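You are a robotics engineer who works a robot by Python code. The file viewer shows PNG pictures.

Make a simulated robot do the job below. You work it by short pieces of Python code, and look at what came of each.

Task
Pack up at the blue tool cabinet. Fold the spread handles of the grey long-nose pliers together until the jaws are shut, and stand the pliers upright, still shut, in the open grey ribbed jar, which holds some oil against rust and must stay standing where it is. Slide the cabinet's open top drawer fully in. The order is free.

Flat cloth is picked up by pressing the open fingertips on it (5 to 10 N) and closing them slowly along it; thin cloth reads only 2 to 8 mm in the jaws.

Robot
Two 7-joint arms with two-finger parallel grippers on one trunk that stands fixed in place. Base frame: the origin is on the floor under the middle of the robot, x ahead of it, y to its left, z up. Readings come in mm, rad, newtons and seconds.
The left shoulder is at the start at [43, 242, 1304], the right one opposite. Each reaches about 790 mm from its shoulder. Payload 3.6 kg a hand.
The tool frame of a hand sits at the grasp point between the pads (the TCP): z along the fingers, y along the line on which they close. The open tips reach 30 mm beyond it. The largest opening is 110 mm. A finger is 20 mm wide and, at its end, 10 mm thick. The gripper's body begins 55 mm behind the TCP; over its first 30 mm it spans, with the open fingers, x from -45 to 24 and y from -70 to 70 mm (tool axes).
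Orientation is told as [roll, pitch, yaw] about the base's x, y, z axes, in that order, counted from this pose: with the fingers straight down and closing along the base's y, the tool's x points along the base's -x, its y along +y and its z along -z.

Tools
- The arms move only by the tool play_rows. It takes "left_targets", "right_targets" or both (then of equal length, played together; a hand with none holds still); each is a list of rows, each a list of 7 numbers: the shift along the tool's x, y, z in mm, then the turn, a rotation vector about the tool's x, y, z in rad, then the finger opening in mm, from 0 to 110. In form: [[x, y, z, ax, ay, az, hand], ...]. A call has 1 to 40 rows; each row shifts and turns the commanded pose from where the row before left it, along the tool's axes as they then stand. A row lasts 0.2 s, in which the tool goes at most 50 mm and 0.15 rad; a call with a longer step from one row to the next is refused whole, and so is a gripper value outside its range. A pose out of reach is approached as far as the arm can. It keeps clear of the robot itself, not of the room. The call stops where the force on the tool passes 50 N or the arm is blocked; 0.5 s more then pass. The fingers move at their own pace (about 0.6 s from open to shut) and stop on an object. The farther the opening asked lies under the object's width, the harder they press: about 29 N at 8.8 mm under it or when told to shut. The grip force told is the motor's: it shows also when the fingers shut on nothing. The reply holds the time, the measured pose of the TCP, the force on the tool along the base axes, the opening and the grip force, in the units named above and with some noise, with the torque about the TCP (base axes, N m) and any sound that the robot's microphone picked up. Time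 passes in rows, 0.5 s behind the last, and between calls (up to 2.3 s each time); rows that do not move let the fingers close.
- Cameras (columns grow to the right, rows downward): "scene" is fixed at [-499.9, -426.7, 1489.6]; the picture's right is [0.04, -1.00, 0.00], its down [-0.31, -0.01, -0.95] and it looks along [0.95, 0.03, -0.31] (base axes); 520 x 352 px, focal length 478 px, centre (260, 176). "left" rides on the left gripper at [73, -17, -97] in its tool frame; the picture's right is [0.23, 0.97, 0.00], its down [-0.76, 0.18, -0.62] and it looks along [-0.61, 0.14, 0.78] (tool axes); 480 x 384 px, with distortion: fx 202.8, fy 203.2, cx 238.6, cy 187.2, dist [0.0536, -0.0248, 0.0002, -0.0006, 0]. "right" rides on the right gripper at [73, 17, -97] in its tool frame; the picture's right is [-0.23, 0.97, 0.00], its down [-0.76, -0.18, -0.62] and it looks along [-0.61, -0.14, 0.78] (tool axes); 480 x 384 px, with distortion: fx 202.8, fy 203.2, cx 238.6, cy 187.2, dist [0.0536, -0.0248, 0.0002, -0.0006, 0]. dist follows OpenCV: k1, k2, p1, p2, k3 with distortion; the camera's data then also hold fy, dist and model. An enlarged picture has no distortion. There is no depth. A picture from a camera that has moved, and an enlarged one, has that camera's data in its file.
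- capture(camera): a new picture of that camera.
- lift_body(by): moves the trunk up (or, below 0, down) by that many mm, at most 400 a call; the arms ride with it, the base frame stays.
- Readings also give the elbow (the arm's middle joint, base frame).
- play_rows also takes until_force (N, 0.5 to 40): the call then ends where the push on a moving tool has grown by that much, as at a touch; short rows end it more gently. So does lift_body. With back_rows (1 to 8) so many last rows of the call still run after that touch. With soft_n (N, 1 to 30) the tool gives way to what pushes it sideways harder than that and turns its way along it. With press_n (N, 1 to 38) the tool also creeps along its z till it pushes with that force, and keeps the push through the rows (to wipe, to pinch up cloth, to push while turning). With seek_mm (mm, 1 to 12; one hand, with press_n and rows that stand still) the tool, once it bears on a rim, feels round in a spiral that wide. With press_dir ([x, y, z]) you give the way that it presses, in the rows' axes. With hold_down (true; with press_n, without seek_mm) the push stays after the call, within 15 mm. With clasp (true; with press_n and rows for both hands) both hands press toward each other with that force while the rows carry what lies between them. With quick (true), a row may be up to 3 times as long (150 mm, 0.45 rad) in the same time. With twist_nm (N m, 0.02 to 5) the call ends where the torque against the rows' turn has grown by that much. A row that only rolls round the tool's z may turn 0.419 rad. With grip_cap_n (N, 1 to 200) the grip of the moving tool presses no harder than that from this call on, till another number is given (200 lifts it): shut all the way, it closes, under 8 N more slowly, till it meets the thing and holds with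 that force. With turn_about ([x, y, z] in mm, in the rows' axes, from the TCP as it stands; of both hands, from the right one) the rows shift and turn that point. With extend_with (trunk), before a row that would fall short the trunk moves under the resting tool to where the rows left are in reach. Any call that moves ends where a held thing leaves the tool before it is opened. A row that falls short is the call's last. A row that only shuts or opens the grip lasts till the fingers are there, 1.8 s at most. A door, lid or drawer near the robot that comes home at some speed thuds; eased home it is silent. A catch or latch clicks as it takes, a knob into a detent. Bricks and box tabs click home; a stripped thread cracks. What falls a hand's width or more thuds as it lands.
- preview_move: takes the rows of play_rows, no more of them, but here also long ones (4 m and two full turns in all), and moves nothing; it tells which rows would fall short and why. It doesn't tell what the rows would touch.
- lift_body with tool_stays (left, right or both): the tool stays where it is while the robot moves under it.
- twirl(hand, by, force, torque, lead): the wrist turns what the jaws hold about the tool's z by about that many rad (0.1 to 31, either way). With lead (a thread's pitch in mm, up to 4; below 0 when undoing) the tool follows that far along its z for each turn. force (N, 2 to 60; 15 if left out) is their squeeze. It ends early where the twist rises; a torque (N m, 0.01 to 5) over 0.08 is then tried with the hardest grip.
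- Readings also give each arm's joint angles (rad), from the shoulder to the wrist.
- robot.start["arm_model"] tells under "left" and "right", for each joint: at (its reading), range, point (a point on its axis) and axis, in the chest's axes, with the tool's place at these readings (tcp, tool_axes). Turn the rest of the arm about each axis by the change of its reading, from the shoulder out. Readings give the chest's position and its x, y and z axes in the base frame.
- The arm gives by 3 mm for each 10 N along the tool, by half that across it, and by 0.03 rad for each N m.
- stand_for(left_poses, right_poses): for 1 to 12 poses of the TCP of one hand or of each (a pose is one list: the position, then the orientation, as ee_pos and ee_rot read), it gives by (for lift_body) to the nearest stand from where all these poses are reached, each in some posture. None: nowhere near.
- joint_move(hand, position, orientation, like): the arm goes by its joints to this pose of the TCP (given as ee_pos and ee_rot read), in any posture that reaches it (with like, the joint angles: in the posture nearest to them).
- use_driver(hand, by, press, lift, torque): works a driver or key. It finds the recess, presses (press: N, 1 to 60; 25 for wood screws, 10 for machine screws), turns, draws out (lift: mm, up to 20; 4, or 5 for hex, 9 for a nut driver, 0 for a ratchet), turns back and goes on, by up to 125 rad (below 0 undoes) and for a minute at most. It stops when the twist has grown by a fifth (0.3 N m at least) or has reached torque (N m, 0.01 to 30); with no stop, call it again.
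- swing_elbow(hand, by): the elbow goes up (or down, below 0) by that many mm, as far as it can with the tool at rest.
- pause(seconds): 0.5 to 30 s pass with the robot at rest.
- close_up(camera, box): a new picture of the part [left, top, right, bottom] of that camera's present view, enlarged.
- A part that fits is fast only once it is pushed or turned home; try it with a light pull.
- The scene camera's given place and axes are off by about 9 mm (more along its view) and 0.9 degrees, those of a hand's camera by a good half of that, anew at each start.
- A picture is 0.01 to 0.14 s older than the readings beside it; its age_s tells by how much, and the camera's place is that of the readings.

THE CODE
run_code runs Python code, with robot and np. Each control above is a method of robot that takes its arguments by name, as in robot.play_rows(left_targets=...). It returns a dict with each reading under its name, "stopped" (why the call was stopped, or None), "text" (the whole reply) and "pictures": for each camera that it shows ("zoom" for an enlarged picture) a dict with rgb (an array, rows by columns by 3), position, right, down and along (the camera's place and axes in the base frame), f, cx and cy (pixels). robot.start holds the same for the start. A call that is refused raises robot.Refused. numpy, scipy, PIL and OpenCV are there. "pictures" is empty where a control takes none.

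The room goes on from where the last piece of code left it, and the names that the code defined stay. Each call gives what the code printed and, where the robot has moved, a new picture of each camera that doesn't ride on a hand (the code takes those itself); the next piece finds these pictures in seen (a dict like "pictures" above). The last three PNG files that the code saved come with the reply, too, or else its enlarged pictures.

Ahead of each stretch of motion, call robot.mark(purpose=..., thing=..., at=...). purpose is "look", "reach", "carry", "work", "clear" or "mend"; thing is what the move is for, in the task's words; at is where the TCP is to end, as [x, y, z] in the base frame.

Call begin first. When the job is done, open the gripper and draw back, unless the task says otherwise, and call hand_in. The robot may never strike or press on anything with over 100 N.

Request:
begin()

```text
The code runs in /workdir/runs/start0.
time: 0.0
left_ee_pos: [410.2, -28.0, 1442.1]
left_ee_rot: [0.0, 0.0, -0.001]
left_wrist_force: [0.0, 0.0, 0.0]
left_wrist_torque: [0.0, -0.03, -0.02]
left_opening: 110.1
left_grip_force: 0.1
left_joint angles: [2.475, -0.063, -1.799, 0.935, -1.609, 2.361, -2.998]
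left_elbow: [253.7, 193.1, 1529.0]
right_ee_pos: [342.4, -456.2, 1442.5]
right_ee_rot: [-0.001, -0.001, 0.001]
right_wrist_force: [0.0, 0.0, 0.3]
right_wrist_torque: [0.02, -0.03, 0.0]
right_opening: 110.1
right_grip_force: 0.1
right_joint angles: [2.269, -0.199, 1.279, 1.417, -0.195, 2.704, 0.532]
right_elbow: [290.7, -207.4, 1493.6]
trunk travel left (down, up): [-418.0, 345.0]
chest position: [23.4, -0.4, 1304.7]
chest axes: [[0.998, 0.0004, -0.0631], [-0.0004, 1.0, 0.0001], [0.0631, -0.0001, 0.998]]
at 0 s; pictures: scene
```

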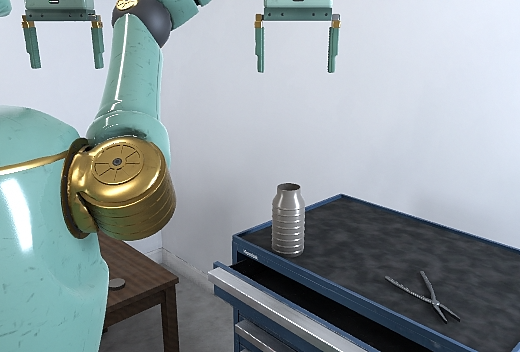

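```python
from PIL import Image
import json
print(robot.start.keys())
print(robot.start["arm_model"])
def save(p,name,s=1):
    im=Image.fromarray(np.array(p['rgb']).astype(np.uint8))
    if s!=1: im=im.resize((im.width*s,im.height*s),Image.LANCZOS)
    im.save(name)
L0=robot.capture(camera='left');R0=robot.capture(camera='right')
print(R0['text'])
for k,v in R0['pictures']['right'].items():
    if k!='rgb': print(k,v)
save(L0['pictures']['left'],'l.png',2);save(R0['pictures']['right'],'r.png',2)
S0=robot.capture(camera='scene');save(S0['pictures']['scene'],'s.png',2)
for k,v in S0['pictures']['scene'].items():
    if k!='rgb': print(k,v)
```

```text
dict_keys(['stopped', 'text', 'time', 'left_ee_pos', 'left_ee_rot', 'left_wrist_force', 'left_wrist_torque', 'left_opening', 'left_grip_force', 'left_joint angles', 'left_elbow', 'right_ee_pos', 'right_ee_rot', 'right_wrist_force', 'right_wrist_torque', 'right_opening', 'right_grip_force', 'right_joint angles', 'right_elbow', 'trunk travel left (down, up)', 'chest position', 'chest axes', 'pictures', 'arm_model'])
{'left': {'at': [2.4754, -0.06248, -1.80013, 0.93637, -1.60972, 2.36108, -2.99865], 'range': [[-1.15192, 2.96706], [-0.40143, 2.56563], [-2.56563, 2.56563], [0.03491, 2.51327], [-2.86234, 2.86234], [-2.86234, 2.86234], [-3.00197, 3.00197]], 'point': [[19.4, 173.9, 0.2], [19.4, 241.9, 0.2], [77.1, 236.0, 73.7], [215.9, 194.1, 239.6], [272.0, 133.9, 290.2], [365.9, -26.7, 351.7], [369.3, -26.7, 296.8]], 'axis': [[0.0, -1.0, 0.0001], [-0.7865, 0.0001, 0.6176], [-0.6164, 0.0624, -0.785], [0.7747, 0.2267, -0.5903], [-0.4791, 0.8198, -0.3138], [0.0915, 0.8574, 0.5064], [-0.0628, 0.0006, 0.998]], 'slides': [False, False, False, False, False, False, False], 'tcp': [377.8, -26.8, 162.1], 'tool_axes': [[-0.998, -0.0004, -0.0628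], [-0.0003, 1.0, -0.0006], [0.0628, -0.0006, -0.998]]}, 'right': {'at': [2.2684, -0.19932, 1.2795, 1.41721, -0.19565, 2.70352, 0.53302], 'range': [[-1.15192, 2.96706], [-0.40143, 2.56563], [-2.56563, 2.56563], [0.03491, 2.51327], [-2.86234, 2.86234], [-2.86234, 2.86234], [-3.00197, 3.00197]], 'point': [[19.4, -173.5, 0.3], [19.4, -241.5, 0.3], [89.7, -223.0, 59.2], [252.6, -207.1, 206.8], [281.4, -279.9, 263.4], [296.3, -455.7, 348.5], [299.9, -455.7, 293.6]], 'axis': [[0.0, -1.0, 0.0001], [0.6427, -0.0001, -0.7661], [0.751, 0.1981, 0.6299], [0.6592, -0.2816, -0.6973], [0.0761, -0.8975, 0.4344], [0.472, -0.7452, -0.471], [0.0643, 0.0002, -0.9979]], 'slides': [False, False, False, False, False, False, False], 'tcp': [308.5, -455.6, 158.9], 'tool_axes': [[-0.9979, -0.0009, -0.0643], [-0.001, 1.0, 0.0002], [0.0643, 0.0002, -0.9979]]}}
taken
position [ 266.2 -439.  1540.9]
right [0.2242 0.9746 0.0014]
down [ 0.7619 -0.1762  0.6232]
along [ 0.6076 -0.1387 -0.782 ]
f 202.8
cx 238.6
cy 187.2
fy 203.2
dist [ 0.0536 -0.0248  0.0002 -0.0006  0.    ]
model radial
age_s 0.039
position [-499.9 -426.7 1489.6]
right [ 0.0365 -0.9993  0.    ]
down [-0.314  -0.0115 -0.9493]
along [ 0.9487  0.0346 -0.3143]
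f 478.0
cx 260.0
cy 176.0
age_s 0.028
at 0 s; pictures: l.png, r.png, s.png
```

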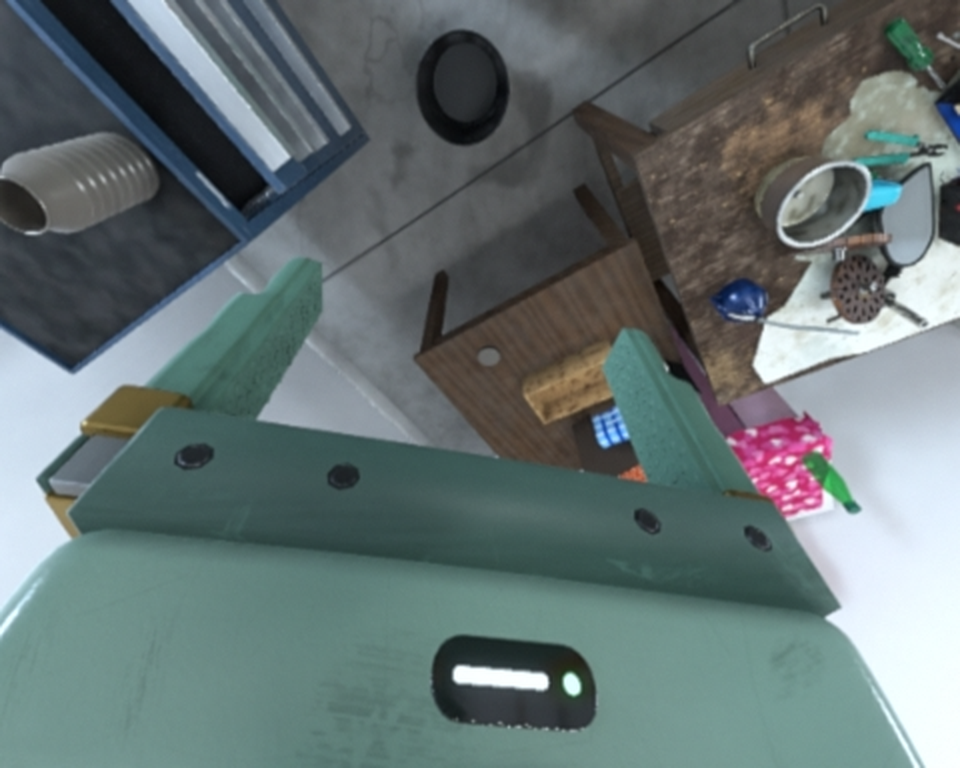

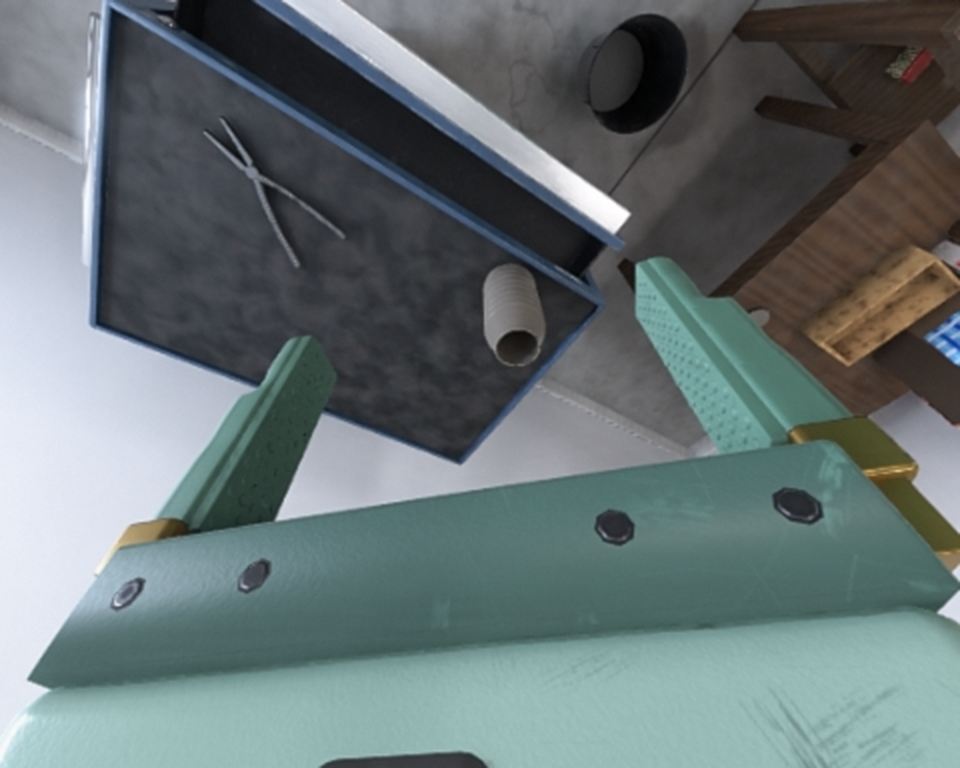

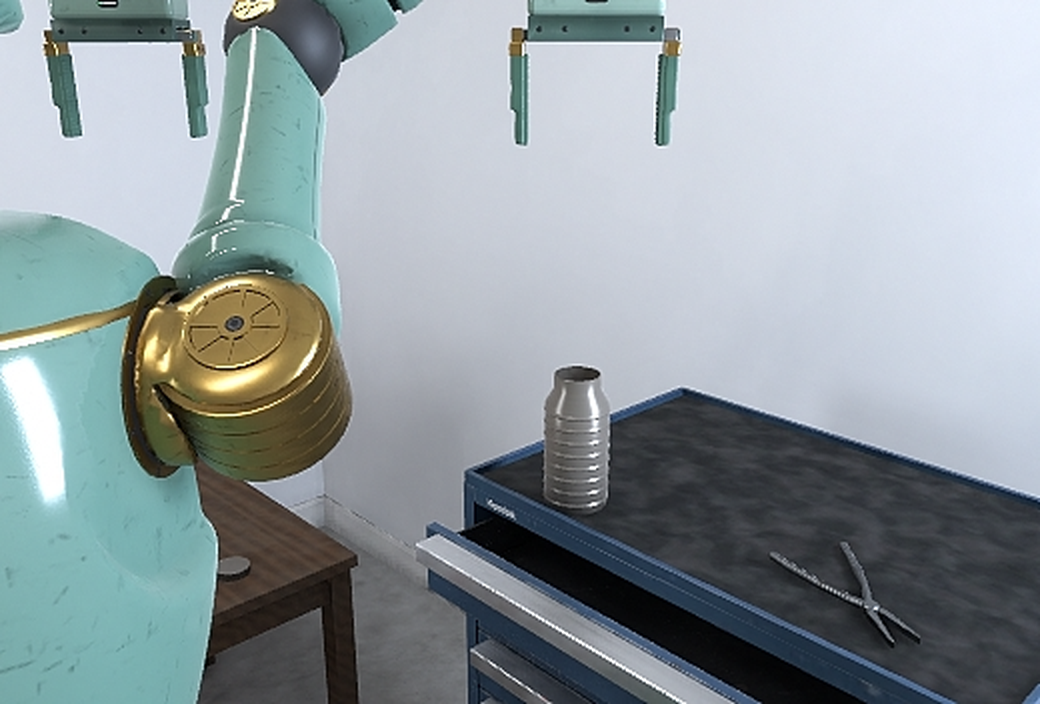

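```python
def cu(cam,box,name=None):
    r=robot.close_up(camera=cam,box=box)
    p=r['pictures']['zoom']
    print(cam,box,np.array(p['rgb']).shape,{k:v for k,v in p.items() if k!='rgb'})
    if name: save(p,name)
    return p
zs1=cu('scene',[370,250,480,340],'a.png')
zr1=cu('right',[85,45,185,145],'b.png')
zs2=cu('scene',[200,170,350,300],'c.png')
```

```text
scene [370, 250, 480, 340] (352, 520, 3) {'position': array([-499.9, -426.7, 1489.6]), 'right': array([ 0.0365, -0.9993,  0.    ]), 'down': array([-0.314 , -0.0115, -0.9493]), 'along': array([ 0.9487,  0.0346, -0.3143]), 'f': 1869.6, 'cx': -385.3, 'cy': -289.4, 'age_s': 0.028}
right [85, 45, 185, 145] (384, 480, 3) {'position': array([ 266.2, -439. , 1540.9]), 'right': array([0.2242, 0.9746, 0.0014]), 'down': array([ 0.7619, -0.1762,  0.6232]), 'along': array([ 0.6076, -0.1387, -0.782 ]), 'f': 796.6, 'cx': 637.3, 'cy': 545.7, 'age_s': 0.039}
scene [200, 170, 350, 300] (352, 520, 3) {'position': array([-499.9, -426.7, 1489.6]), 'right': array([ 0.0365, -0.9993,  0.    ]), 'down': array([-0.314 , -0.0115, -0.9493]), 'along': array([ 0.9487,  0.0346, -0.3143]), 'f': 1294.3, 'cx': 219.4, 'cy': 16.2, 'age_s': 0.028}
at 0 s; pictures: a.png, b.png, c.png
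```

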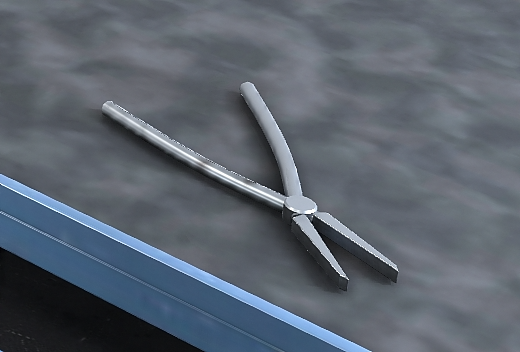

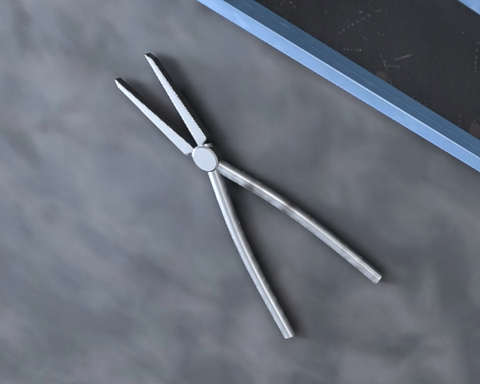

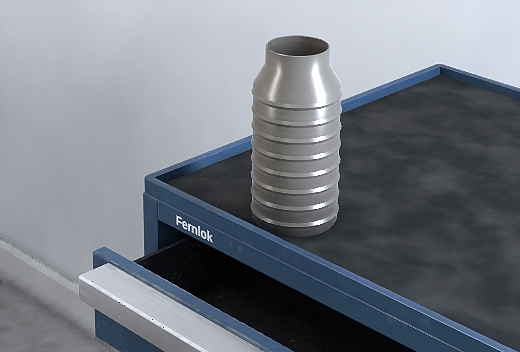

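```python
import cv2
def ray(p,u,v):
    if 'dist' in p and p.get('dist') is not None:
        K=np.array([[p['f'],0,p['cx']],[0,p['fy'],p['cy']],[0,0,1]])
        x,y=cv2.undistortPoints(np.array([[[u,v]]],float),K,np.array(p['dist']))[0,0]
    else:
        x=(u-p['cx'])/p['f'];y=(v-p['cy'])/p['f']
    d=np.array(p['right'])*x+np.array(p['down'])*y+np.array(p['along'])
    return np.array(p['position'],float),d/np.linalg.norm(d)
def tri(*obs):
    A=np.zeros((3,3));b=np.zeros(3);rs=[ray(*o) for o in obs]
    for o,d in rs:
        M=np.eye(3)-np.outer(d,d);A+=M;b+=M@o
    X=np.linalg.solve(A,b)
    return X.round(1),[round(float(np.linalg.norm(np.cross(X-o,d))),1) for o,d in rs]
def onz(p,u,v,z):
    o,d=ray(p,u,v);return (o+d*(z-o[2])/d[2]).round(1)
def proj(p,X):
    X=np.atleast_2d(np.array(X,float))-np.array(p['position'])
    c=np.stack([X@np.array(p['right']),X@np.array(p['down']),X@np.array(p['along'])],1)
    if p.get('dist') is not None:
        K=np.array([[p['f'],0,p['cx']],[0,p['fy'],p['cy']],[0,0,1]])
        return cv2.projectPoints(c,np.zeros(3),np.zeros(3),K,np.array(p['dist']))[0][:,0]
    return np.stack([c[:,0]/c[:,2]*p['f']+p['cx'],c[:,1]/c[:,2]*p['f']+p['cy']],1)
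print('pivot',tri((zs1,301,203),(zr1,204,158)))
print('hA',tri((zs1,107,106),(zr1,378,279)))
print('hB',tri((zs1,246,86),(zr1,289,335)))
print('tipA',tri((zs1,346,279),(zr1,147,56)))
print('tipB',tri((zs1,396,270),(zr1,117,81)))
zr2=cu('right',[225,90,335,195],'a.png')
zl1=cu('left',[0,30,190,190],'b.png')
zr3=cu('right',[30,0,180,100],'c.png')
```

```text
pivot (array([ 327.5, -745.9,  960.5]), [4.2, 4.2])
hA (array([ 431.9, -671.1,  952.6]), [3.3, 3.3])
hB (array([ 456.6, -755.5,  953.6]), [4.2, 4.2])
tipA (array([ 267. , -748.7,  958.6]), [4.4, 4.4])
tipB (array([ 274.8, -774.9,  959. ]), [4.7, 4.7])
right [225, 90, 335, 195] (384, 480, 3) {'position': array([ 266.2, -439. , 1540.9]), 'right': array([0.2242, 0.9746, 0.0014]), 'down': array([ 0.7619, -0.1762,  0.6232]), 'along': array([ 0.6076, -0.1387, -0.782 ]), 'f': 750.6, 'cx': 88.4, 'cy': 355.3, 'age_s': 0.039}
left [0, 30, 190, 190] (384, 480, 3) {'position': array([ 336.1,  -45.8, 1541. ]), 'right': array([-0.2276,  0.9738, -0.0015]), 'down': array([0.7619, 0.179 , 0.6224]), 'along': array([ 0.6063,  0.1405, -0.7826]), 'f': 493.2, 'cx': 584.0, 'cy': 377.2, 'age_s': 0.034}
right [30, 0, 180, 100] (384, 480, 3) {'position': array([ 266.2, -439. , 1540.9]), 'right': array([0.2242, 0.9746, 0.0014]), 'down': array([ 0.7619, -0.1762,  0.6232]), 'along': array([ 0.6076, -0.1387, -0.782 ]), 'f': 656.4, 'cx': 664.1, 'cy': 626.6, 'age_s': 0.039}
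at 0 s; pictures: a.png, b.png, c.png
```

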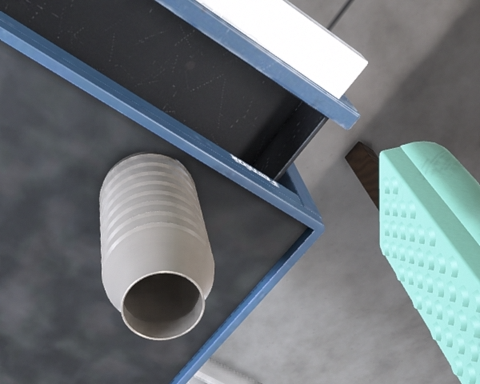

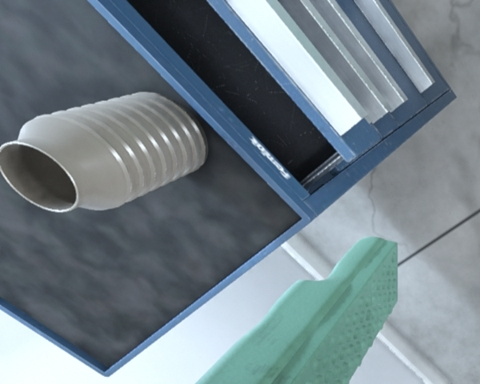

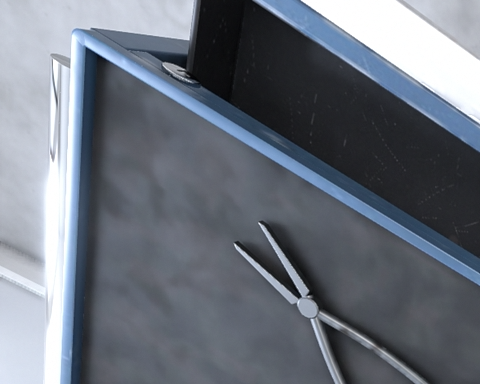

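```python
pR=R0['pictures']['right'];pL=L0['pictures']['left'];pS=S0['pictures']['scene']
print('FL',tri((zs2,145,178),(zr2,324,228),(zl1,311,218)))
print('BL',tri((zs2,441,65),(pR,230.2,231),(zl1,107,376)))
print('jar',tri((zs2,297.5,45.5),(zr2,163,305),(zl1,38,176)))
print('dr outer',tri((zs2,93,252),(zr2,359,114),(zl1,355,156)))
print('dr inner',tri((zs2,104,247),(zr2,349,128),(zl1,348,161)))
print('handle',tri((zs2,79,275),(zr2,367,63),(zl1,363,119)))
for z in (960,965,970):
    print(z,'FR',onz(zr3,73,29,z),'FL',onz(zr2,324,228,z),'BL',onz(pR,230.2,231,z),'BR',onz(pR,45,163,z))
zs3=cu('scene',[200,250,400,352],'a.png')
zs4=cu('scene',[255,175,325,260],'b.png')
zl2=cu('left',[0,0,190,130],'c.png')
```

```text
FL (array([ 624.8, -313.6,  956.7]), [3.6, 4.6, 3.2])
BL (array([ 948.5, -637.1,  957.2]), [4.9, 4.3, 4.8])
jar (array([ 561.2, -456.4, 1116. ]), [3.8, 3.6, 3.4])
dr outer (array([ 549.8, -272.2,  916.9]), [3.1, 4.6, 5.2])
dr inner (array([ 558.8, -280.9,  917.4]), [3.2, 4.4, 4.1])
handle (array([ 508.5, -264.1,  914.9]), [2.4, 3.7, 2.8])
960 FR [ 142.4 -807.1  960. ] FL [ 625.5 -310.   960. ] BL [ 949.3 -633.3  960. ] BR [  477.6 -1132.9   960. ]
965 FR [ 143.4 -804.   965. ] FL [ 622.4 -311.1  965. ] BL [ 943.4 -631.7  965. ] BR [  475.8 -1126.9   965. ]
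970 FR [ 144.5 -800.8  970. ] FL [ 619.3 -312.2  970. ] BL [ 937.6 -630.   970. ] BR [  474. -1121.   970.]
scene [200, 250, 400, 352] (352, 520, 3) {'position': array([-499.9, -426.7, 1489.6]), 'right': array([ 0.0365, -0.9993,  0.    ]), 'down': array([-0.314 , -0.0115, -0.9493]), 'along': array([ 0.9487,  0.0346, -0.3143]), 'f': 1242.8, 'cx': 156.0, 'cy': -105.6, 'age_s': 0.028}
scene [255, 175, 325, 260] (352, 520, 3) {'position': array([-499.9, -426.7, 1489.6]), 'right': array([ 0.0365, -0.9993,  0.    ]), 'down': array([-0.314 , -0.0115, -0.9493]), 'along': array([ 0.9487,  0.0346, -0.3143]), 'f': 1979.5, 'cx': 135.8, 'cy': 4.1, 'age_s': 0.028}
left [0, 0, 190, 130] (384, 480, 3) {'position': array([ 336.1,  -45.8, 1541. ]), 'right': array([-0.2276,  0.9738, -0.0015]), 'down': array([0.7619, 0.179 , 0.6224]), 'along': array([ 0.6063,  0.1405, -0.7826]), 'f': 506.8, 'cx': 597.7, 'cy': 495.7, 'age_s': 0.034}
at 0 s; pictures: a.png, b.png, c.png
```

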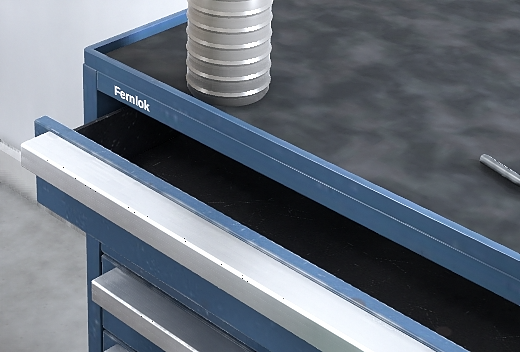

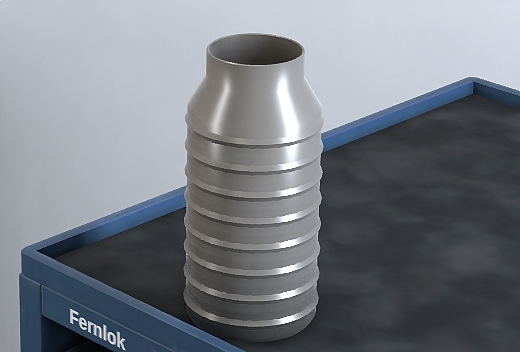

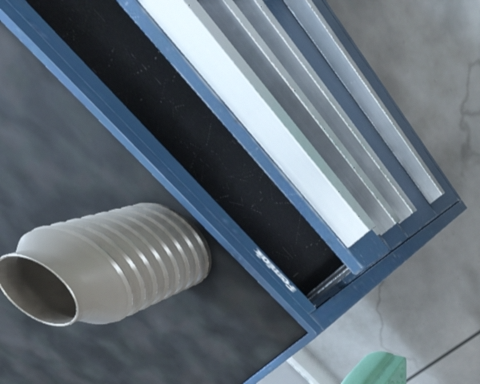

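```python
from scipy.spatial.transform import Rotation as Rot, Slerp
R00=np.diag([-1.,1,-1])
def rpy2R(r): return Rot.from_euler('xyz',r).as_matrix()@R00
def R2rpy(R): return Rot.from_matrix(R@R00.T).as_euler('xyz')
def Rtool(yaw,tilt):  # deg; tilt>0: fingers swing toward the heading
    return rpy2R([0,-np.radians(tilt),np.radians(yaw)])
def pose(p,R): return [float(x) for x in list(p)+list(R2rpy(R))]
def ortho(p,center,z,half,res,ang=0):
    n=int(2*half/res);a=np.radians(ang);ex=np.array([np.cos(a),np.sin(a)]);ey=np.array([-np.sin(a),np.cos(a)])
    uu,vv=np.meshgrid((np.arange(n)-n/2)*res,-(np.arange(n)-n/2)*res)
    XY=np.array(center)[None,:2]+uu.reshape(-1,1)*ex+vv.reshape(-1,1)*ey
    uv=proj(p,np.c_[XY,np.full(len(XY),z)]).astype(np.float32).reshape(n,n,2)
    return cv2.remap(np.array(p['rgb']).astype(np.uint8),uv[...,0],uv[...,1],cv2.INTER_CUBIC)
c=onz(zr1,204,158,955);print(c)
Image.fromarray(ortho(zr1,c[:2]+35*np.array([.963,.269]),953,110,0.25,15.6)).save('a.png')
Pg=pose([425,-719,977],Rtool(15.6,0))
Pd=pose([280,-460,925],Rtool(-44,30));Pd2=pose([350,-530,925],Rtool(-44,30))
for nm,ps in dict(g=[Pg],d=[Pd,Pd2],j=[pose([540,-470,1130],Rtool(35,89.9)),pose([540,-470,1320],Rtool(35,89.9))]).items():
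    r=robot.stand_for(right_poses=ps);print(nm,r['text'])
r=robot.stand_for(right_poses=[Pg,Pd,Pd2,pose([540,-470,1130],Rtool(35,89.9)),pose([540,-470,1320],Rtool(35,89.9)),pose([425,-719,1077],Rtool(15.6,0))]);print(r['text'])
```

```text
[ 328.2 -753.5  955. ]
g by: None
d by: 0.0
j by: -100.0
by: None
at 0 s; pictures: scene, a.png
```

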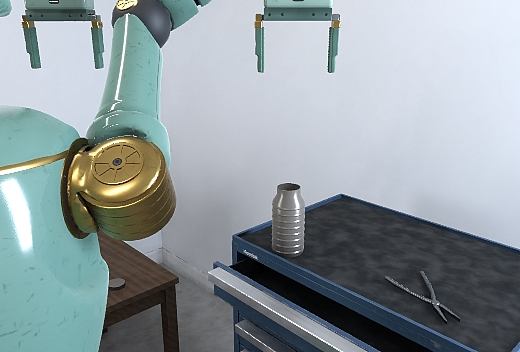

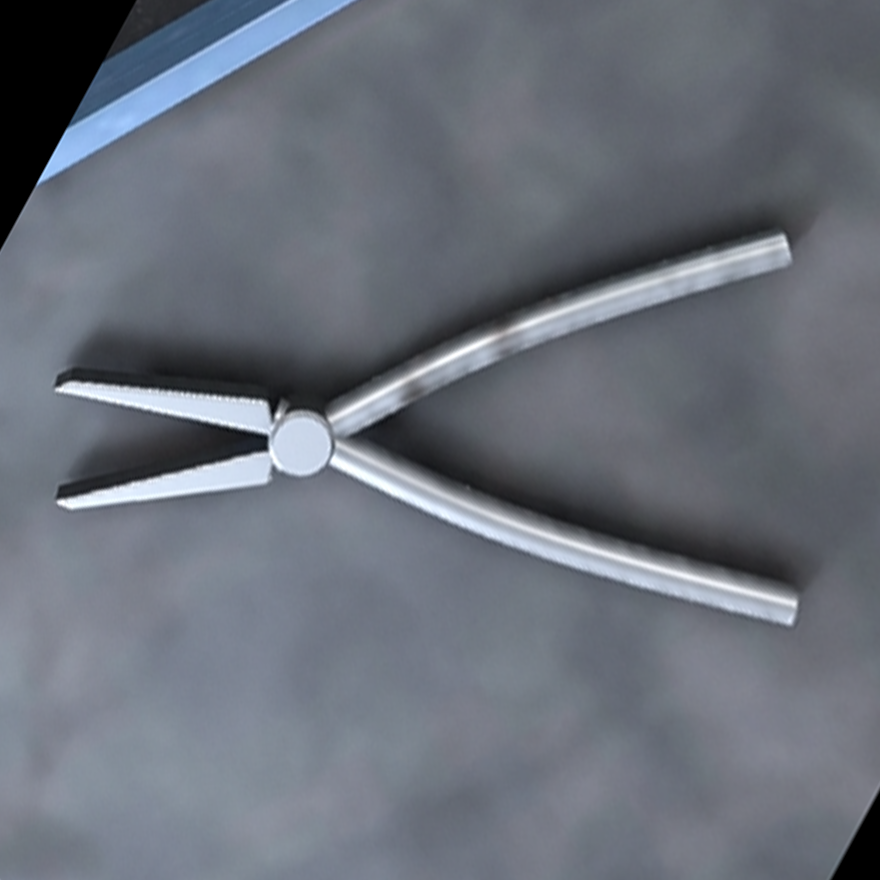

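```python
AM=robot.start['arm_model']
def fk(side,q,chest=None):
    m=AM[side];R=np.eye(3);t=np.zeros(3);pts=[]
    for i in range(7):
        a=np.array(m['axis'][i]);a=a/np.linalg.norm(a);p=np.array(m['point'][i])
        pts.append(R@p+t)
        Ri=Rot.from_rotvec(a*(q[i]-m['at'][i])).as_matrix()
        t=t+R@(p-Ri@p);R=R@Ri
    P=R@np.array(m['tcp'])+t;T=R@np.array(m['tool_axes']).T
    if chest is not None:
        cp,ca=chest;P=cp+ca@P;T=ca@T;pts=[cp+ca@x for x in pts]
    return P,T,np.array(pts)
ch0=(np.array(robot.start['chest position']),np.array(robot.start['chest axes']).T)
q0=np.array(robot.start['right_joint angles'])
print(fk('right',q0,ch0))
ax=np.array([np.cos(np.radians(17)),np.sin(np.radians(17))])
for s in (110,90,70,50):
    for tl in (-15,0,10,20):
        p=np.r_[np.array([328,-750])+ax*s,948]
        R=Rtool(17,tl);p=p-R[:,2]*30
        r=robot.stand_for(right_poses=[pose(p,R)]);print(s,tl,p.round(),r['text'])
```

```text
(array([ 341.49062752, -455.97299194, 1444.05204695]), array([[-9.99956930e-01, -2.05132080e-03,  2.78475868e-03],
       [-1.95819907e-03,  9.99998461e-01,  2.70751728e-04],
       [-2.78501721e-03,  3.03907637e-04, -9.99958372e-01]]), array([[  42.84953   , -173.89227   , 1303.75791   ],
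       [  42.87673407, -241.89227   , 1303.75110974],
       [ 116.71747241, -223.39940185, 1358.14705617],
       [ 288.51177608, -207.51521188, 1495.29132152],
       [ 320.79111829, -280.30383741, 1549.9985037 ],
       [ 340.97850677, -456.08635308, 1634.04209106],
       [ 341.19409466, -456.08245797, 1579.02500291]]))
110 -15 [ 441. -716.  977.] by: None
110 0 [ 433. -718.  978.] by: None
110 10 [ 428. -719.  978.] by: None
110 20 [ 423. -721.  976.] by: -200.0
90 -15 [ 421. -721.  977.] by: None
90 0 [ 414. -724.  978.] by: None
90 10 [ 409. -725.  978.] by: -200.0
90 20 [ 404. -727.  976.] by: -200.0
70 -15 [ 402. -727.  977.] by: None
70 0 [ 395. -730.  978.] by: None
70 10 [ 390. -731.  978.] by: -200.0
70 20 [ 385. -733.  976.] by: -200.0
50 -15 [ 383. -733.  977.] by: None
50 0 [ 376. -735.  978.] by: -200.0
50 10 [ 371. -737.  978.] by: -200.0
50 20 [ 366. -738.  976.] by: -200.0
at 0 s; pictures: scene
```

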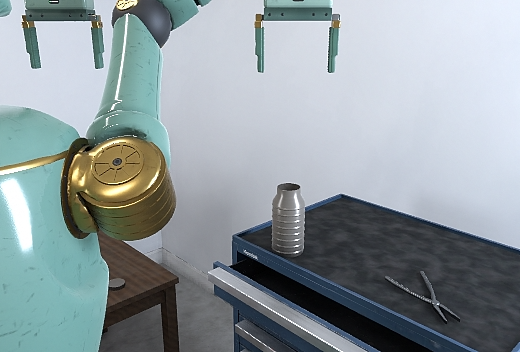

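```python
def rows_between(P0,R0_,P1,R1,op):
    return [float(x) for x in list(R0_.T@(np.array(P1)-np.array(P0)))+list(Rot.from_matrix(R0_.T@R1).as_rotvec())+[op]]
Pc=np.array(robot.start['right_ee_pos']);Rc=rpy2R(robot.start['right_ee_rot'])
for s,tl in ((110,0),(95,0)):
    p=np.r_[np.array([328,-750])+ax*s,948];R=Rtool(17,tl);p=p-R[:,2]*30
    r=robot.preview_move(right_targets=[rows_between(Pc,Rc,p,R,110)]);print(s,tl,r['text'],'\n',{k:v for k,v in r.items() if k not in('text','pictures')})
sh=np.array([42.9,-241.9,1303.8]);dd=np.array([.634,-.773,0])
for D in (570,580,590,600,610):
    p=sh+dd*D-[0,0,190];R=Rtool(17,0)
    r=robot.preview_move(right_targets=[rows_between(Pc,Rc,p,R,110)]);print(D,r['text'],'|',robot.stand_for(right_poses=[pose(p,R)])['text'])
for q4 in (0.035,0.1,0.2,0.3,0.4,0.5,0.6,0.7,0.8):
    q=q0.copy();q[3]=q4;_,_,pts=fk('right',q);print(q4,np.linalg.norm(pts[5]-pts[1]))
```

```text
110 0 right hand would fall short: row 1 (row 1: the arm is stretched; short by 39.0 mm and 0.017 rad; the last pose is in reach with the trunk moved by -100.0 mm; with extend_with the robot looks for a place from which the rows are in reach) 
 {'stopped': None, 'right hand would fall short': 'row 1 (row 1: the arm is stretched; short by 39.0 mm and 0.017 rad; the last pose is in reach with the trunk moved by -100.0 mm; with extend_with the robot looks for a place from which the rows are in reach)'}
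95 0 right hand would fall short: row 1 (row 1: the arm is stretched; short by 31.0 mm and 0.017 rad; the last pose is in reach with the trunk moved by -100.0 mm; with extend_with the robot looks for a place from which the rows are in reach) 
 {'stopped': None, 'right hand would fall short': 'row 1 (row 1: the arm is stretched; short by 31.0 mm and 0.017 rad; the last pose is in reach with the trunk moved by -100.0 mm; with extend_with the robot looks for a place from which the rows are in reach)'}
570 every row is in reach | by: -100.0
580 every row is in reach | by: None
590 every row is in reach | by: None
600 every row is in reach | by: None
610 right hand would fall short: row 1 (row 1: the arm is stretched; short by 11.0 mm and 0.0 rad; the last pose is in reach with the trunk moved by -50.0 mm; with extend_with the robot looks for a place from which the rows are in reach) | by: None
0.035 600.9460767592878
0.1 602.1825217319749
0.2 602.8445652906943
0.3 602.0021842671761
0.4 599.6574941669793
0.5 595.8163836024061
0.6 590.4885003602337
0.7 583.6872286271054
0.8 575.4296575066772
at 0 s; pictures: scene
```

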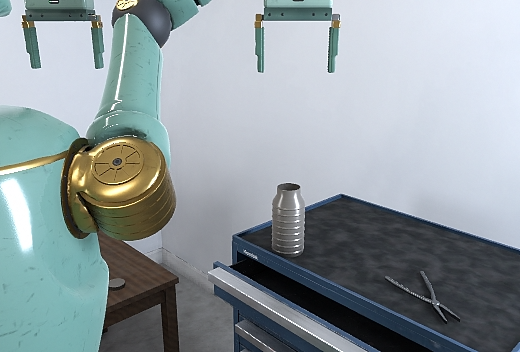

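```python
print('bin',tri((pL,231.5,43.5),(pR,318,37)))
rng=np.array(AM['right']['range'])
def ik(P,R,q,chest,it=30):
    q=q.copy()
    for _ in range(it):
        p,T,_p=fk('right',q,chest)
        e=np.r_[(P-p)/300,Rot.from_matrix(R@T.T).as_rotvec()]
        if np.linalg.norm(e)<1e-4: break
        J=np.zeros((6,7))
        for i in range(7):
            q2=q.copy();q2[i]+=1e-4;p2,T2,_p=fk('right',q2,chest)
            J[:,i]=np.r_[(p2-p)/300,Rot.from_matrix(T2@np.linalg.inv(T)).as_rotvec()]/1e-4
        w=np.clip(np.minimum(q-rng[:,0],rng[:,1]-q)/0.4,0.05,1)
        W=np.diag(w)
        dq=W@J.T@np.linalg.solve(J@W@J.T+1e-4*np.eye(6),e)
        q=np.clip(q+dq*min(1,0.2/np.abs(dq).max()),rng[:,0],rng[:,1])
    return q,np.linalg.norm(e)
def sim(keys,q,chest,n=8):
    for (P0,Ra),(P1,Rb) in zip(keys[:-1],keys[1:]):
        sl=Slerp([0,1],Rot.from_matrix([Ra,Rb]))
        for t in np.linspace(0,1,n+1)[1:]:
            q,e=ik(np.array(P0)*(1-t)+np.array(P1)*t,sl(t).as_matrix(),q,chest)
        print(np.round(P1),q.round(2),round(e,4),fk('right',q,chest)[2][3].round())
    return q
ch1=(np.array([66,0,1115.]),Rot.from_euler('y',0.15).as_matrix())
keys=[([342,-456,1252],Rtool(0,0)),([300,-445,925],Rtool(-44,20)),([370,-515,925],Rtool(-44,20)),([355,-510,1040],Rtool(-25,10)),([425,-715,1060],Rtool(17,3)),([431,-718,978],Rtool(17,3)),([420,-680,1120],Rtool(17,40)),([470,-580,1310],Rtool(17,90)),([537,-463,1310],Rtool(17,90)),([537,-463,1130],Rtool(17,90))]
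sim(keys,q0,ch1)
```

```text
bin (array([421.2, -62.7, 256.9]), [5.6, 5.6])
[ 300 -445  925] [ 1.09 -0.3   1.13  2.51  0.87  2.83  0.79] 0.0502 [ 340. -175.  942.]
[ 370 -515  925] [ 1.03 -0.08  1.03  2.18  1.05  2.84  1.07] 0.0 [ 337. -242.  925.]
[ 355 -510 1040] [ 1.61 -0.05  1.09  2.02  0.44  2.77  0.49] 0.0 [ 398. -251. 1092.]
[ 425 -715 1060] [1.78 0.81 0.61 0.5  1.36 2.65 0.62] 0.0 [ 285. -480. 1149.]
[ 431 -718  978] [1.5  0.78 0.76 0.64 1.58 2.5  0.73] 0.0 [ 293. -474. 1087.]
[ 420 -680 1120] [2.   0.59 1.24 1.09 0.87 2.84 0.11] 0.0 [ 318. -437. 1189.]
[ 470 -580 1310] [2.36 0.26 1.45 1.46 1.24 2.86 0.29] 0.0 [ 320. -349. 1290.]
[ 537 -463 1310] [ 1.94 -0.04  1.13  1.73  1.79  2.83  0.75] 0.0 [ 388. -257. 1192.]
[ 537 -463 1130] [ 2.02 -0.1   1.77  1.94  1.48  2.86 -0.02] 0.0 [ 387. -239. 1199.]
at 0 s; pictures: none, as the robot has not moved
```

```python
from scipy.optimize import least_squares
def swivel(pts):
    s,e,w=pts[1],pts[3],pts[5];a=(w-s)/np.linalg.norm(w-s)
    dn=np.array([0,0,-1.]);dn=dn-a*(a@dn);dn/=np.linalg.norm(dn);out=np.cross(dn,a)
    return np.degrees(np.arctan2((e-s)@out,(e-s)@dn))
def family(P,R,chest,N=60,seed=0):
    rs=np.random.RandomState(seed);out=[]
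    for _ in range(N):
        q,e=ik(np.array(P,float),R,rs.uniform(rng[:,0],rng[:,1])*0.8,chest,60)
        if e<1e-3:
            pts=fk('right',q,chest)[2];out.append((q[5]>0,swivel(pts),q,pts[3]))
    out.sort(key=lambda x:(x[0],x[1]));last=None
    for o in out:
        if last is None or abs(o[1]-last)>15:
            print('  ',round(o[1]),o[2].round(2),o[3].round());last=o[1]
print('start',swivel(fk('right',q0,ch0)[2]))
import time;t=time.time()
print('drawer');family([270,-450,925],Rtool(-44,30),ch0,30)
print('pliers');family([431,-718,978],Rtool(17,3),ch1,30)
print('jar hi');family([537,-463,1310],Rtool(17,90),ch1,30)
print('jar lo');family([537,-463,1130],Rtool(17,90),ch1,30)
print(time.time()-t)
```

```text
start -97.44373894123977
drawer
   -118 [ 1.59 -0.15  2.47  2.29  0.11 -1.28 -1.58] [ 353. -213. 1267.]
   -98 [ 1.36 -0.37  2.23  2.29  0.12 -1.39 -1.18] [ 326. -149. 1205.]
   -20 [ 0.08 -0.4   0.95  2.29  0.43 -1.75  0.24] [  66. -142. 1008.]
   0 [-0.15 -0.2   0.71  2.29  0.53 -1.78  0.58] [  -1. -200.  996.]
   26 [-0.37  0.13  0.49  2.29  0.64 -1.76  1.  ] [ -64. -297. 1014.]
   53 [-0.55  0.52  0.31  2.29  0.7  -1.67  1.41] [ -86. -405. 1069.]
   121 [-0.55  1.54 -0.31  2.29  0.63 -1.31  2.4 ] [  56. -554. 1273.]
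   -125 [ 1.65 -0.08  2.52  2.29  2.56  1.25  0.75] [ 356. -234. 1284.]
   -95 [ 1.32 -0.4   2.19  2.29  2.46  1.41  1.22] [ 319. -142. 1195.]
   14 [-0.29 -0.02  0.58  2.29  2.64  1.78  2.86] [ -41. -253. 1002.]
   39 [-0.46  0.31  0.4   2.29  2.76  1.72 -3.  ] [ -81. -349. 1036.]
pliers
   -175 [ 2.33  0.83  2.57  0.64 -2.53 -1.58 -0.83] [ 262. -483. 1207.]
   -131 [ 2.1   0.68  1.99  0.64 -1.7  -1.74 -0.98] [ 299. -459. 1184.]
   -94 [ 1.86  0.65  1.52  0.64 -0.94 -2.01 -0.92] [ 314. -453. 1145.]
   -65 [ 1.67  0.68  1.16  0.64 -0.32 -2.26 -0.74] [ 311. -459. 1113.]
   -47 [ 1.57  0.73  0.92  0.64  0.1  -2.41 -0.57] [ 302. -467. 1096.]
   -16 [ 1.41  0.85  0.51  0.64  0.81 -2.59 -0.27] [ 279. -486. 1078.]
   59 [ 1.54  1.22 -0.86  0.64  1.94 -2.26 -0.14] [ 216. -526. 1108.]
   89 [-1.15  1.89  1.36  0.64  2.29 -2.   -0.26] [ 206. -529. 1140.]
   104 [-0.93  1.92  0.9   0.64  2.48 -1.88 -0.33] [ 207. -527. 1157.]
   120 [-0.79  1.98  0.51  0.64  2.68 -1.77 -0.42] [ 212. -522. 1174.]
   167 [-0.74  2.22 -0.32  0.64 -2.86 -1.58 -0.72] [ 245. -495. 1205.]
   -148 [-0.94  2.41 -0.92  0.63  0.12  1.65  1.21] [ 286. -467. 1197.]
   -133 [2.11 0.69 2.02 0.64 0.35 1.73 1.11] [ 298. -460. 1186.]
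   -87 [1.81 0.65 1.43 0.64 0.95 2.07 0.86] [ 314. -454. 1138.]
   -28 [1.47 0.8  0.68 0.63 1.66 2.54 0.73] [ 289. -478. 1083.]
   -10 [1.4  0.88 0.44 0.63 1.93 2.6  0.78] [ 274. -489. 1077.]
   33 [ 1.36  1.1  -0.27  0.63  2.86  2.46  1.14] [ 234. -516. 1087.]
   89 [-1.15  1.89  1.36  0.63 -2.18  2.    1.56] [ 207. -529. 1140.]
   129 [-0.74  2.03  0.32  0.63 -1.38  1.72  1.61] [ 216. -518. 1182.]
jar hi
   -133 [ 2.58 -0.1   1.81  1.73 -0.14 -2.13 -1.03] [ 295. -238. 1345.]
   -105 [ 2.22 -0.12  1.43  1.73  0.57 -2.58 -0.41] [ 359. -233. 1265.]
   -87 [ 2.   -0.06  1.2   1.73  1.06 -2.8   0.04] [ 384. -249. 1208.]
   -44 [ 1.55  0.25  0.72  1.73  1.54 -2.5   0.41] [ 382. -339. 1085.]
   33 [ 1.1   1.15  0.05  1.73  1.76 -1.24  0.31] [ 205. -527. 1063.]
   63 [-1.15  1.63  1.95  1.73  1.95 -0.74  0.15] [ 127. -551. 1135.]
   -77 [ 1.89 -0.01  1.08  1.73  1.86  2.84  0.81] [ 391. -264. 1178.]
   -13 [ 1.32  0.58  0.45  1.73 -2.85  2.01  2.21] [ 330. -423. 1038.]
   98 [ 0.46  2.01 -0.06  1.73 -0.4   0.3   2.3 ] [  73. -525. 1245.]
   143 [ 0.24  2.56 -0.45  1.73  1.19  0.74  0.89] [  88. -423. 1368.]
jar lo
   -133 [ 2.33  0.01  2.04  1.94  0.19 -2.4  -1.29] [ 348. -271. 1280.]
   -112 [ 2.05 -0.09  1.8   1.94  0.85 -2.81 -0.65] [ 384. -241. 1207.]
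   -68 [ 1.44 -0.07  1.27  1.94  1.66 -2.86  0.13] [ 389. -247. 1035.]
   -43 [ 1.13  0.08  1.    1.94  1.62 -2.37  0.07] [ 351. -290.  953.]
   -15 [ 0.83  0.32  0.77  1.94  1.62 -1.87  0.04] [ 283. -359.  900.]
   9 [ 0.59  0.58  0.61  1.94  1.63 -1.45  0.02] [ 214. -427.  895.]
   49 [ 0.16  1.06  0.5   1.94  1.69 -0.74 -0.05] [ 113. -520.  972.]
   80 [-0.73  1.4   1.03  1.94  1.97 -0.22 -0.34] [  72. -553. 1082.]
   -61 [ 1.35 -0.04  1.2   1.94  2.45  2.72  0.91] [ 381. -256. 1011.]
   -22 [ 0.9   0.25  0.83  1.94 -2.85  2.01  1.86] [ 303. -339.  909.]
   85 [-1.15  1.42  1.39  1.94 -0.97  0.14  2.47] [  69. -554. 1103.]
   141 [ 0.08  2.28 -0.52  1.94  1.47  0.89  0.13] [ 125. -488. 1302.]
   165 [-0.16  2.56 -0.61  1.94  1.5   1.3   0.1 ] [ 184. -427. 1345.]
4.064606189727783
at 0 s; pictures: none, as the robot has not moved
```

```python
nin=np.array([0.717,-0.697,0]);tan=np.array([-0.697,-0.717,0])
# drawer handle edge and cabinet edge directions
for z in (913,):
    a=onz(zs3,21,144,z);b=onz(zs3,315,351,z);print('handle front top edge',a,b,np.degrees(np.arctan2(*(a-b)[1::-1])),a@nin,b@nin)
    a=onz(zr2,367,63,z);b=onz(pR,171,0,z);print('R',a,b,np.degrees(np.arctan2(*(a-b)[1::-1])),a@nin,b@nin)
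def onplane(p,u,v,n,dist):
    o,d=ray(p,u,v);return (o+d*(dist-o@n)/(d@n)).round(1)
print('lip',onplane(zs3,21,144,nin,548),onplane(zs3,22,163,nin,548))
print('front',onplane(zs3,35,121,nin,584),onplane(zs3,37,203,nin,584))
print('2nd handle',tri((zs3,92,282),(zl2,395,226)))
Ppre=np.array([268,-452,945.]);Rpre=Rtool(-44.2,30)
qt,e=ik(Ppre,Rpre,np.array([-0.3,0.15,0.5,2.29,0.64,-1.76,1.0]),ch0);print(qt.round(2),e)
for t in np.linspace(0,1,11):
    P,T,pts=fk('right',q0*(1-t)+qt*t,ch0);u=(Ppre-Pc)/np.linalg.norm(Ppre-Pc)
    print(round(t,1),P.round(),T[:,2].round(2),'elb',pts[3].round(),'wr',pts[5].round(),'dev',np.linalg.norm(np.cross(P-Pc,u)).round())
```

```text
handle front top edge [ 506.9 -265.9  913. ] [ 228.8 -511.5  913. ] 41.44886794683132 548.7796 520.5651
R [ 507.8 -260.2  913. ] [ 197.  -577.7  913. ] 45.61096159918783 545.452 543.9059
lip [ 505.6 -266.1  913.7] [ 505.4 -266.4  894.1]
front [ 548.7 -273.4  914. ] [ 549.6 -272.5  824. ]
2nd handle (array([ 556.6, -312.1,  721.9]), [13.3, 13.3])
[-0.35  0.12  0.53  2.34  0.7  -1.86  1.01] 6.370375804138153e-06
0.0 [ 341. -456. 1444.] [ 0.  0. -1.] elb [ 289. -208. 1495.] wr [ 341. -456. 1634.] dev 1.0
0.1 [ 291. -508. 1390.] [-0.45 -0.19 -0.87] elb [ 330. -217. 1427.] wr [ 376. -472. 1556.] dev 68.0
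0.2 [ 249. -555. 1380.] [-0.76 -0.39 -0.53] elb [ 352. -226. 1351.] wr [ 393. -482. 1480.] dev 130.0
0.3 [ 238. -592. 1399.] [-0.83 -0.56 -0.06] elb [ 354. -235. 1271.] wr [ 395. -486. 1410.] dev 168.0
0.4 [ 267. -613. 1421.] [-0.62 -0.68  0.39] elb [ 336. -244. 1193.] wr [ 385. -484. 1347.] dev 173.0
0.5 [ 329. -614. 1418.] [-0.2  -0.72  0.66] elb [ 299. -253. 1123.] wr [ 368. -477. 1292.] dev 158.0
0.6 [ 402. -595. 1371.] [ 0.3  -0.68  0.67] elb [ 244. -262. 1064.] wr [ 345. -466. 1244.] dev 156.0
0.7 [ 452. -560. 1275.] [ 0.71 -0.58  0.39] elb [ 176. -270. 1022.] wr [ 316. -450. 1201.] dev 170.0
0.8 [ 451. -518. 1149.] [ 0.88 -0.46 -0.08] elb [ 100. -279.  998.] wr [ 283. -431. 1164.] dev 164.0
0.9 [ 385. -479. 1027.] [ 0.74 -0.37 -0.56] elb [  21. -287.  994.] wr [ 244. -409. 1133.] dev 107.0
1.0 [ 268. -452.  945.] [ 0.36 -0.35 -0.87] elb [ -57. -295. 1012.] wr [ 200. -386. 1110.] dev 0.0
at 0 s; pictures: none, as the robot has not moved
```

```python
def remap_pose(P,R,cha,chb):
    M=chb[1]@cha[1].T;M=Rot.from_matrix(M).as_matrix()
    return chb[0]+M@(np.array(P,float)-cha[0]),M@R
def prev(keys,P=None,R=None,op=110):
    P=Pc if P is None else P;R=Rc if R is None else R;rows=[]
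    for p,r in keys:
        rows.append(rows_between(P,R,p,r,op));P,R=np.array(p,float),r
    return robot.preview_move(right_targets=rows)['text']
for tl in (15,30):
  for psi in (-15,0,17,35):
    k1=[([275,-455,925],Rtool(-44,tl)),([365,-540,925],Rtool(-44,tl)),([340,-525,1040],Rtool(-25,10)),([395,-670,1080],Rtool(17,3))]
    k2=[([395,-670,1080],Rtool(17,3)),([431,-718,978],Rtool(17,3)),([400,-690,1120],Rtool(17,45)),([450,-580,1310],Rtool(psi,90)),([537,-460,1310],Rtool(psi,90)),([537,-460,1130],Rtool(psi,90)),([480,-460,1180],Rtool(psi,90))]
    print(tl,psi,prev(k1+[remap_pose(p,r,ch1,ch0) for p,r in k2]))
```

```text
15 -15 every row is in reach
15 0 every row is in reach
15 17 every row is in reach
15 35 every row is in reach
30 -15 every row is in reach
30 0 every row is in reach
30 17 every row is in reach
30 35 every row is in reach
at 0 s; pictures: scene
```

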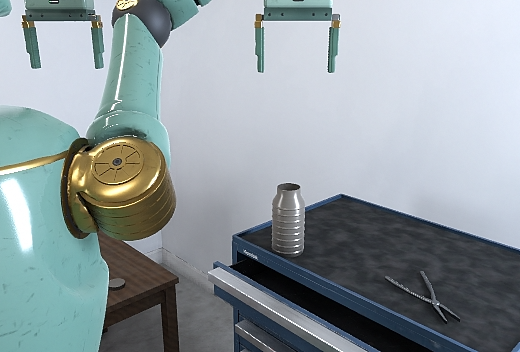

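```python
CMD=[np.array(robot.start['right_ee_pos'],float),rpy2R([0,0,0])]
LAST=[robot.start]
def meas(r=None):
    r=LAST[0] if r is None else r
    return np.array(r['right_ee_pos'],float),rpy2R(r['right_ee_rot'])
def show(r):
    LAST[0]=r
    print('stopped:',r['stopped'])
    for l in r['text'].split('\n'):
        if not l.startswith('left_'): print('  ',l)
def mkrows(poses,ops):
    P,R=CMD;rows=[]
    if np.isscalar(ops): ops=[ops]*len(poses)
    for (p,r),o in zip(poses,ops):
        rows.append(rows_between(P,R,p,r,float(o)));P,R=np.array(p,float),r
    return rows
def line(P1,R1,step=35,astep=0.1,ease=True,nmin=1):
    P0,Ra=CMD;P1=np.array(P1,float)
    k=1.35 if ease else 1
    n=max(nmin,int(np.ceil(k*max(np.linalg.norm(P1-P0)/step,np.linalg.norm(Rot.from_matrix(Ra.T@R1).as_rotvec())/astep))))
    ts=np.linspace(0,1,n+1)[1:]
    if ease: ts=np.clip(0.35*ts+0.65*(3*ts**2-2*ts**3),0,1)
    sl=Slerp([0,1],Rot.from_matrix([Ra,R1]))
    return [(P0*(1-t)+P1*t,sl(t).as_matrix()) for t in ts]
def play(poses,ops,**kw):
    r=robot.play_rows(right_targets=mkrows(poses,ops),**kw);show(r)
    if r['stopped'] is None: CMD[0],CMD[1]=np.array(poses[-1][0],float),poses[-1][1]
    else: CMD[0],CMD[1]=meas(r)
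    P,R=meas(r);print('err',(P-CMD[0]).round(1),Rot.from_matrix(R@CMD[1].T).as_rotvec().round(4))
    return r
Rd=Rtool(-44.3,30);Ppre=498*nin+134*tan+[0,0,923]
robot.mark(purpose='reach',thing="the cabinet's open top drawer",at=[float(x) for x in Ppre.round()])
f=0.66;Pm=CMD[0]*(1-f)+Ppre*f;Rm=Slerp([0,1],Rot.from_matrix([CMD[1],Rd]))(f).as_matrix()
r=play(line(Pm,Rm,45,0.12),110)
R1=robot.capture(camera='right');pR1=R1['pictures']['right'];T1=meas();save(pR1,'r.png',2)
```

```text
stopped: None
   time: 2.7
   right_ee_pos: [288.6, -445.7, 1102.1]
   right_ee_rot: [-0.046, -0.346, -0.491]
   right_wrist_force: [0.0, -1.1, 0.7]
   right_wrist_torque: [0.01, -0.02, -0.01]
   right_opening: 110.1
   right_grip_force: 0.1
   right_joint angles: [1.033, -0.346, 1.176, 2.464, 1.129, 2.606, 0.806]
   right_elbow: [298.5, -161.7, 1142.4]
   right joints allow a turn about the tool's z of: [2.269, -3.84]
   trunk travel left (down, up): [-418.0, 345.0]
   chest position: [23.0, -0.3, 1303.8]
   chest axes: [[0.998, 0.0, -0.0625], [0.0, 1.0, 0.0001], [0.0625, -0.0001, 0.998]]
err [-1.8  1.9  2.5] [ 0.0031 -0.0004  0.005 ]
at 3 s; pictures: scene, r.png
```

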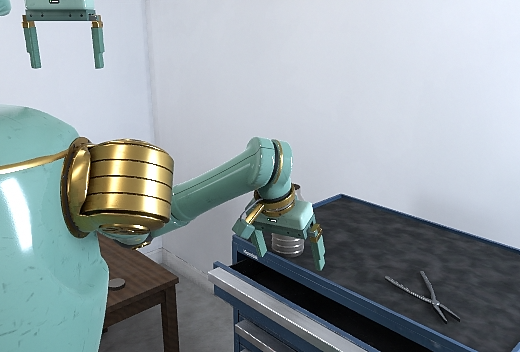

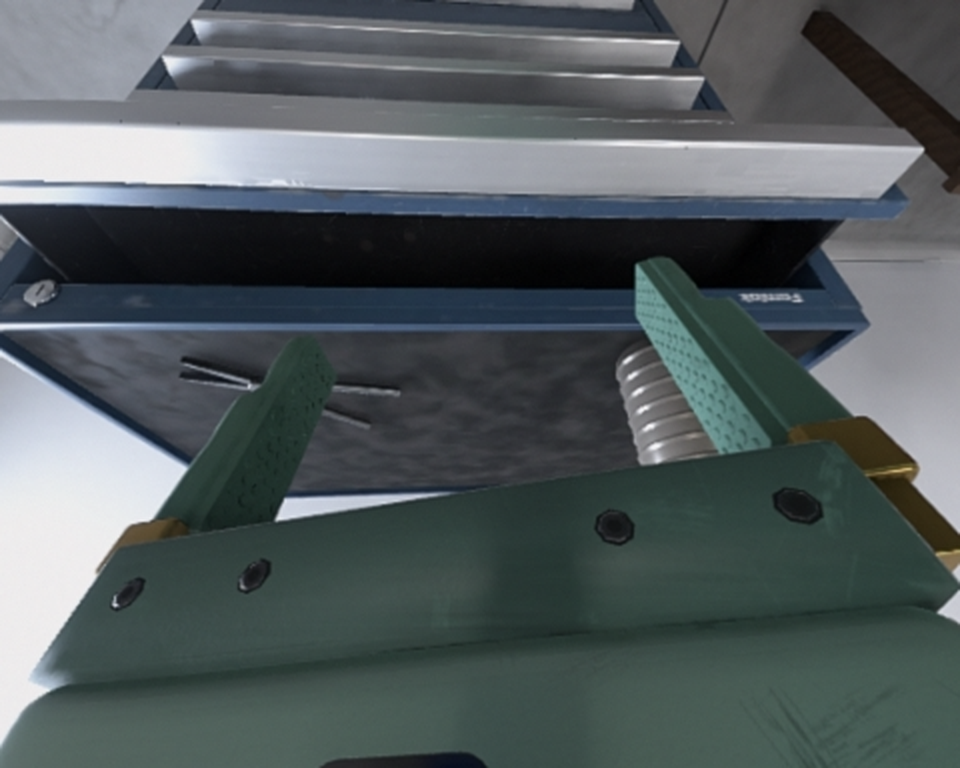

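```python
def cuq(cam,box):
    r=robot.close_up(camera=cam,box=box);return r['pictures']['zoom']
z1a=cuq('right',[380,50,480,180]);save(z1a,'a.png',2)
z1b=cuq('right',[80,160,210,230]);save(z1b,'b.png',2)
z1c=cuq('scene',[230,190,340,280]);save(z1c,'c.png',2)
print(z1a['position'],pR1['position'])
```

```text
[ 208.5 -378.  1168.7] [ 208.5 -378.  1168.7]
at 3 s; pictures: a.png, b.png, c.png
```

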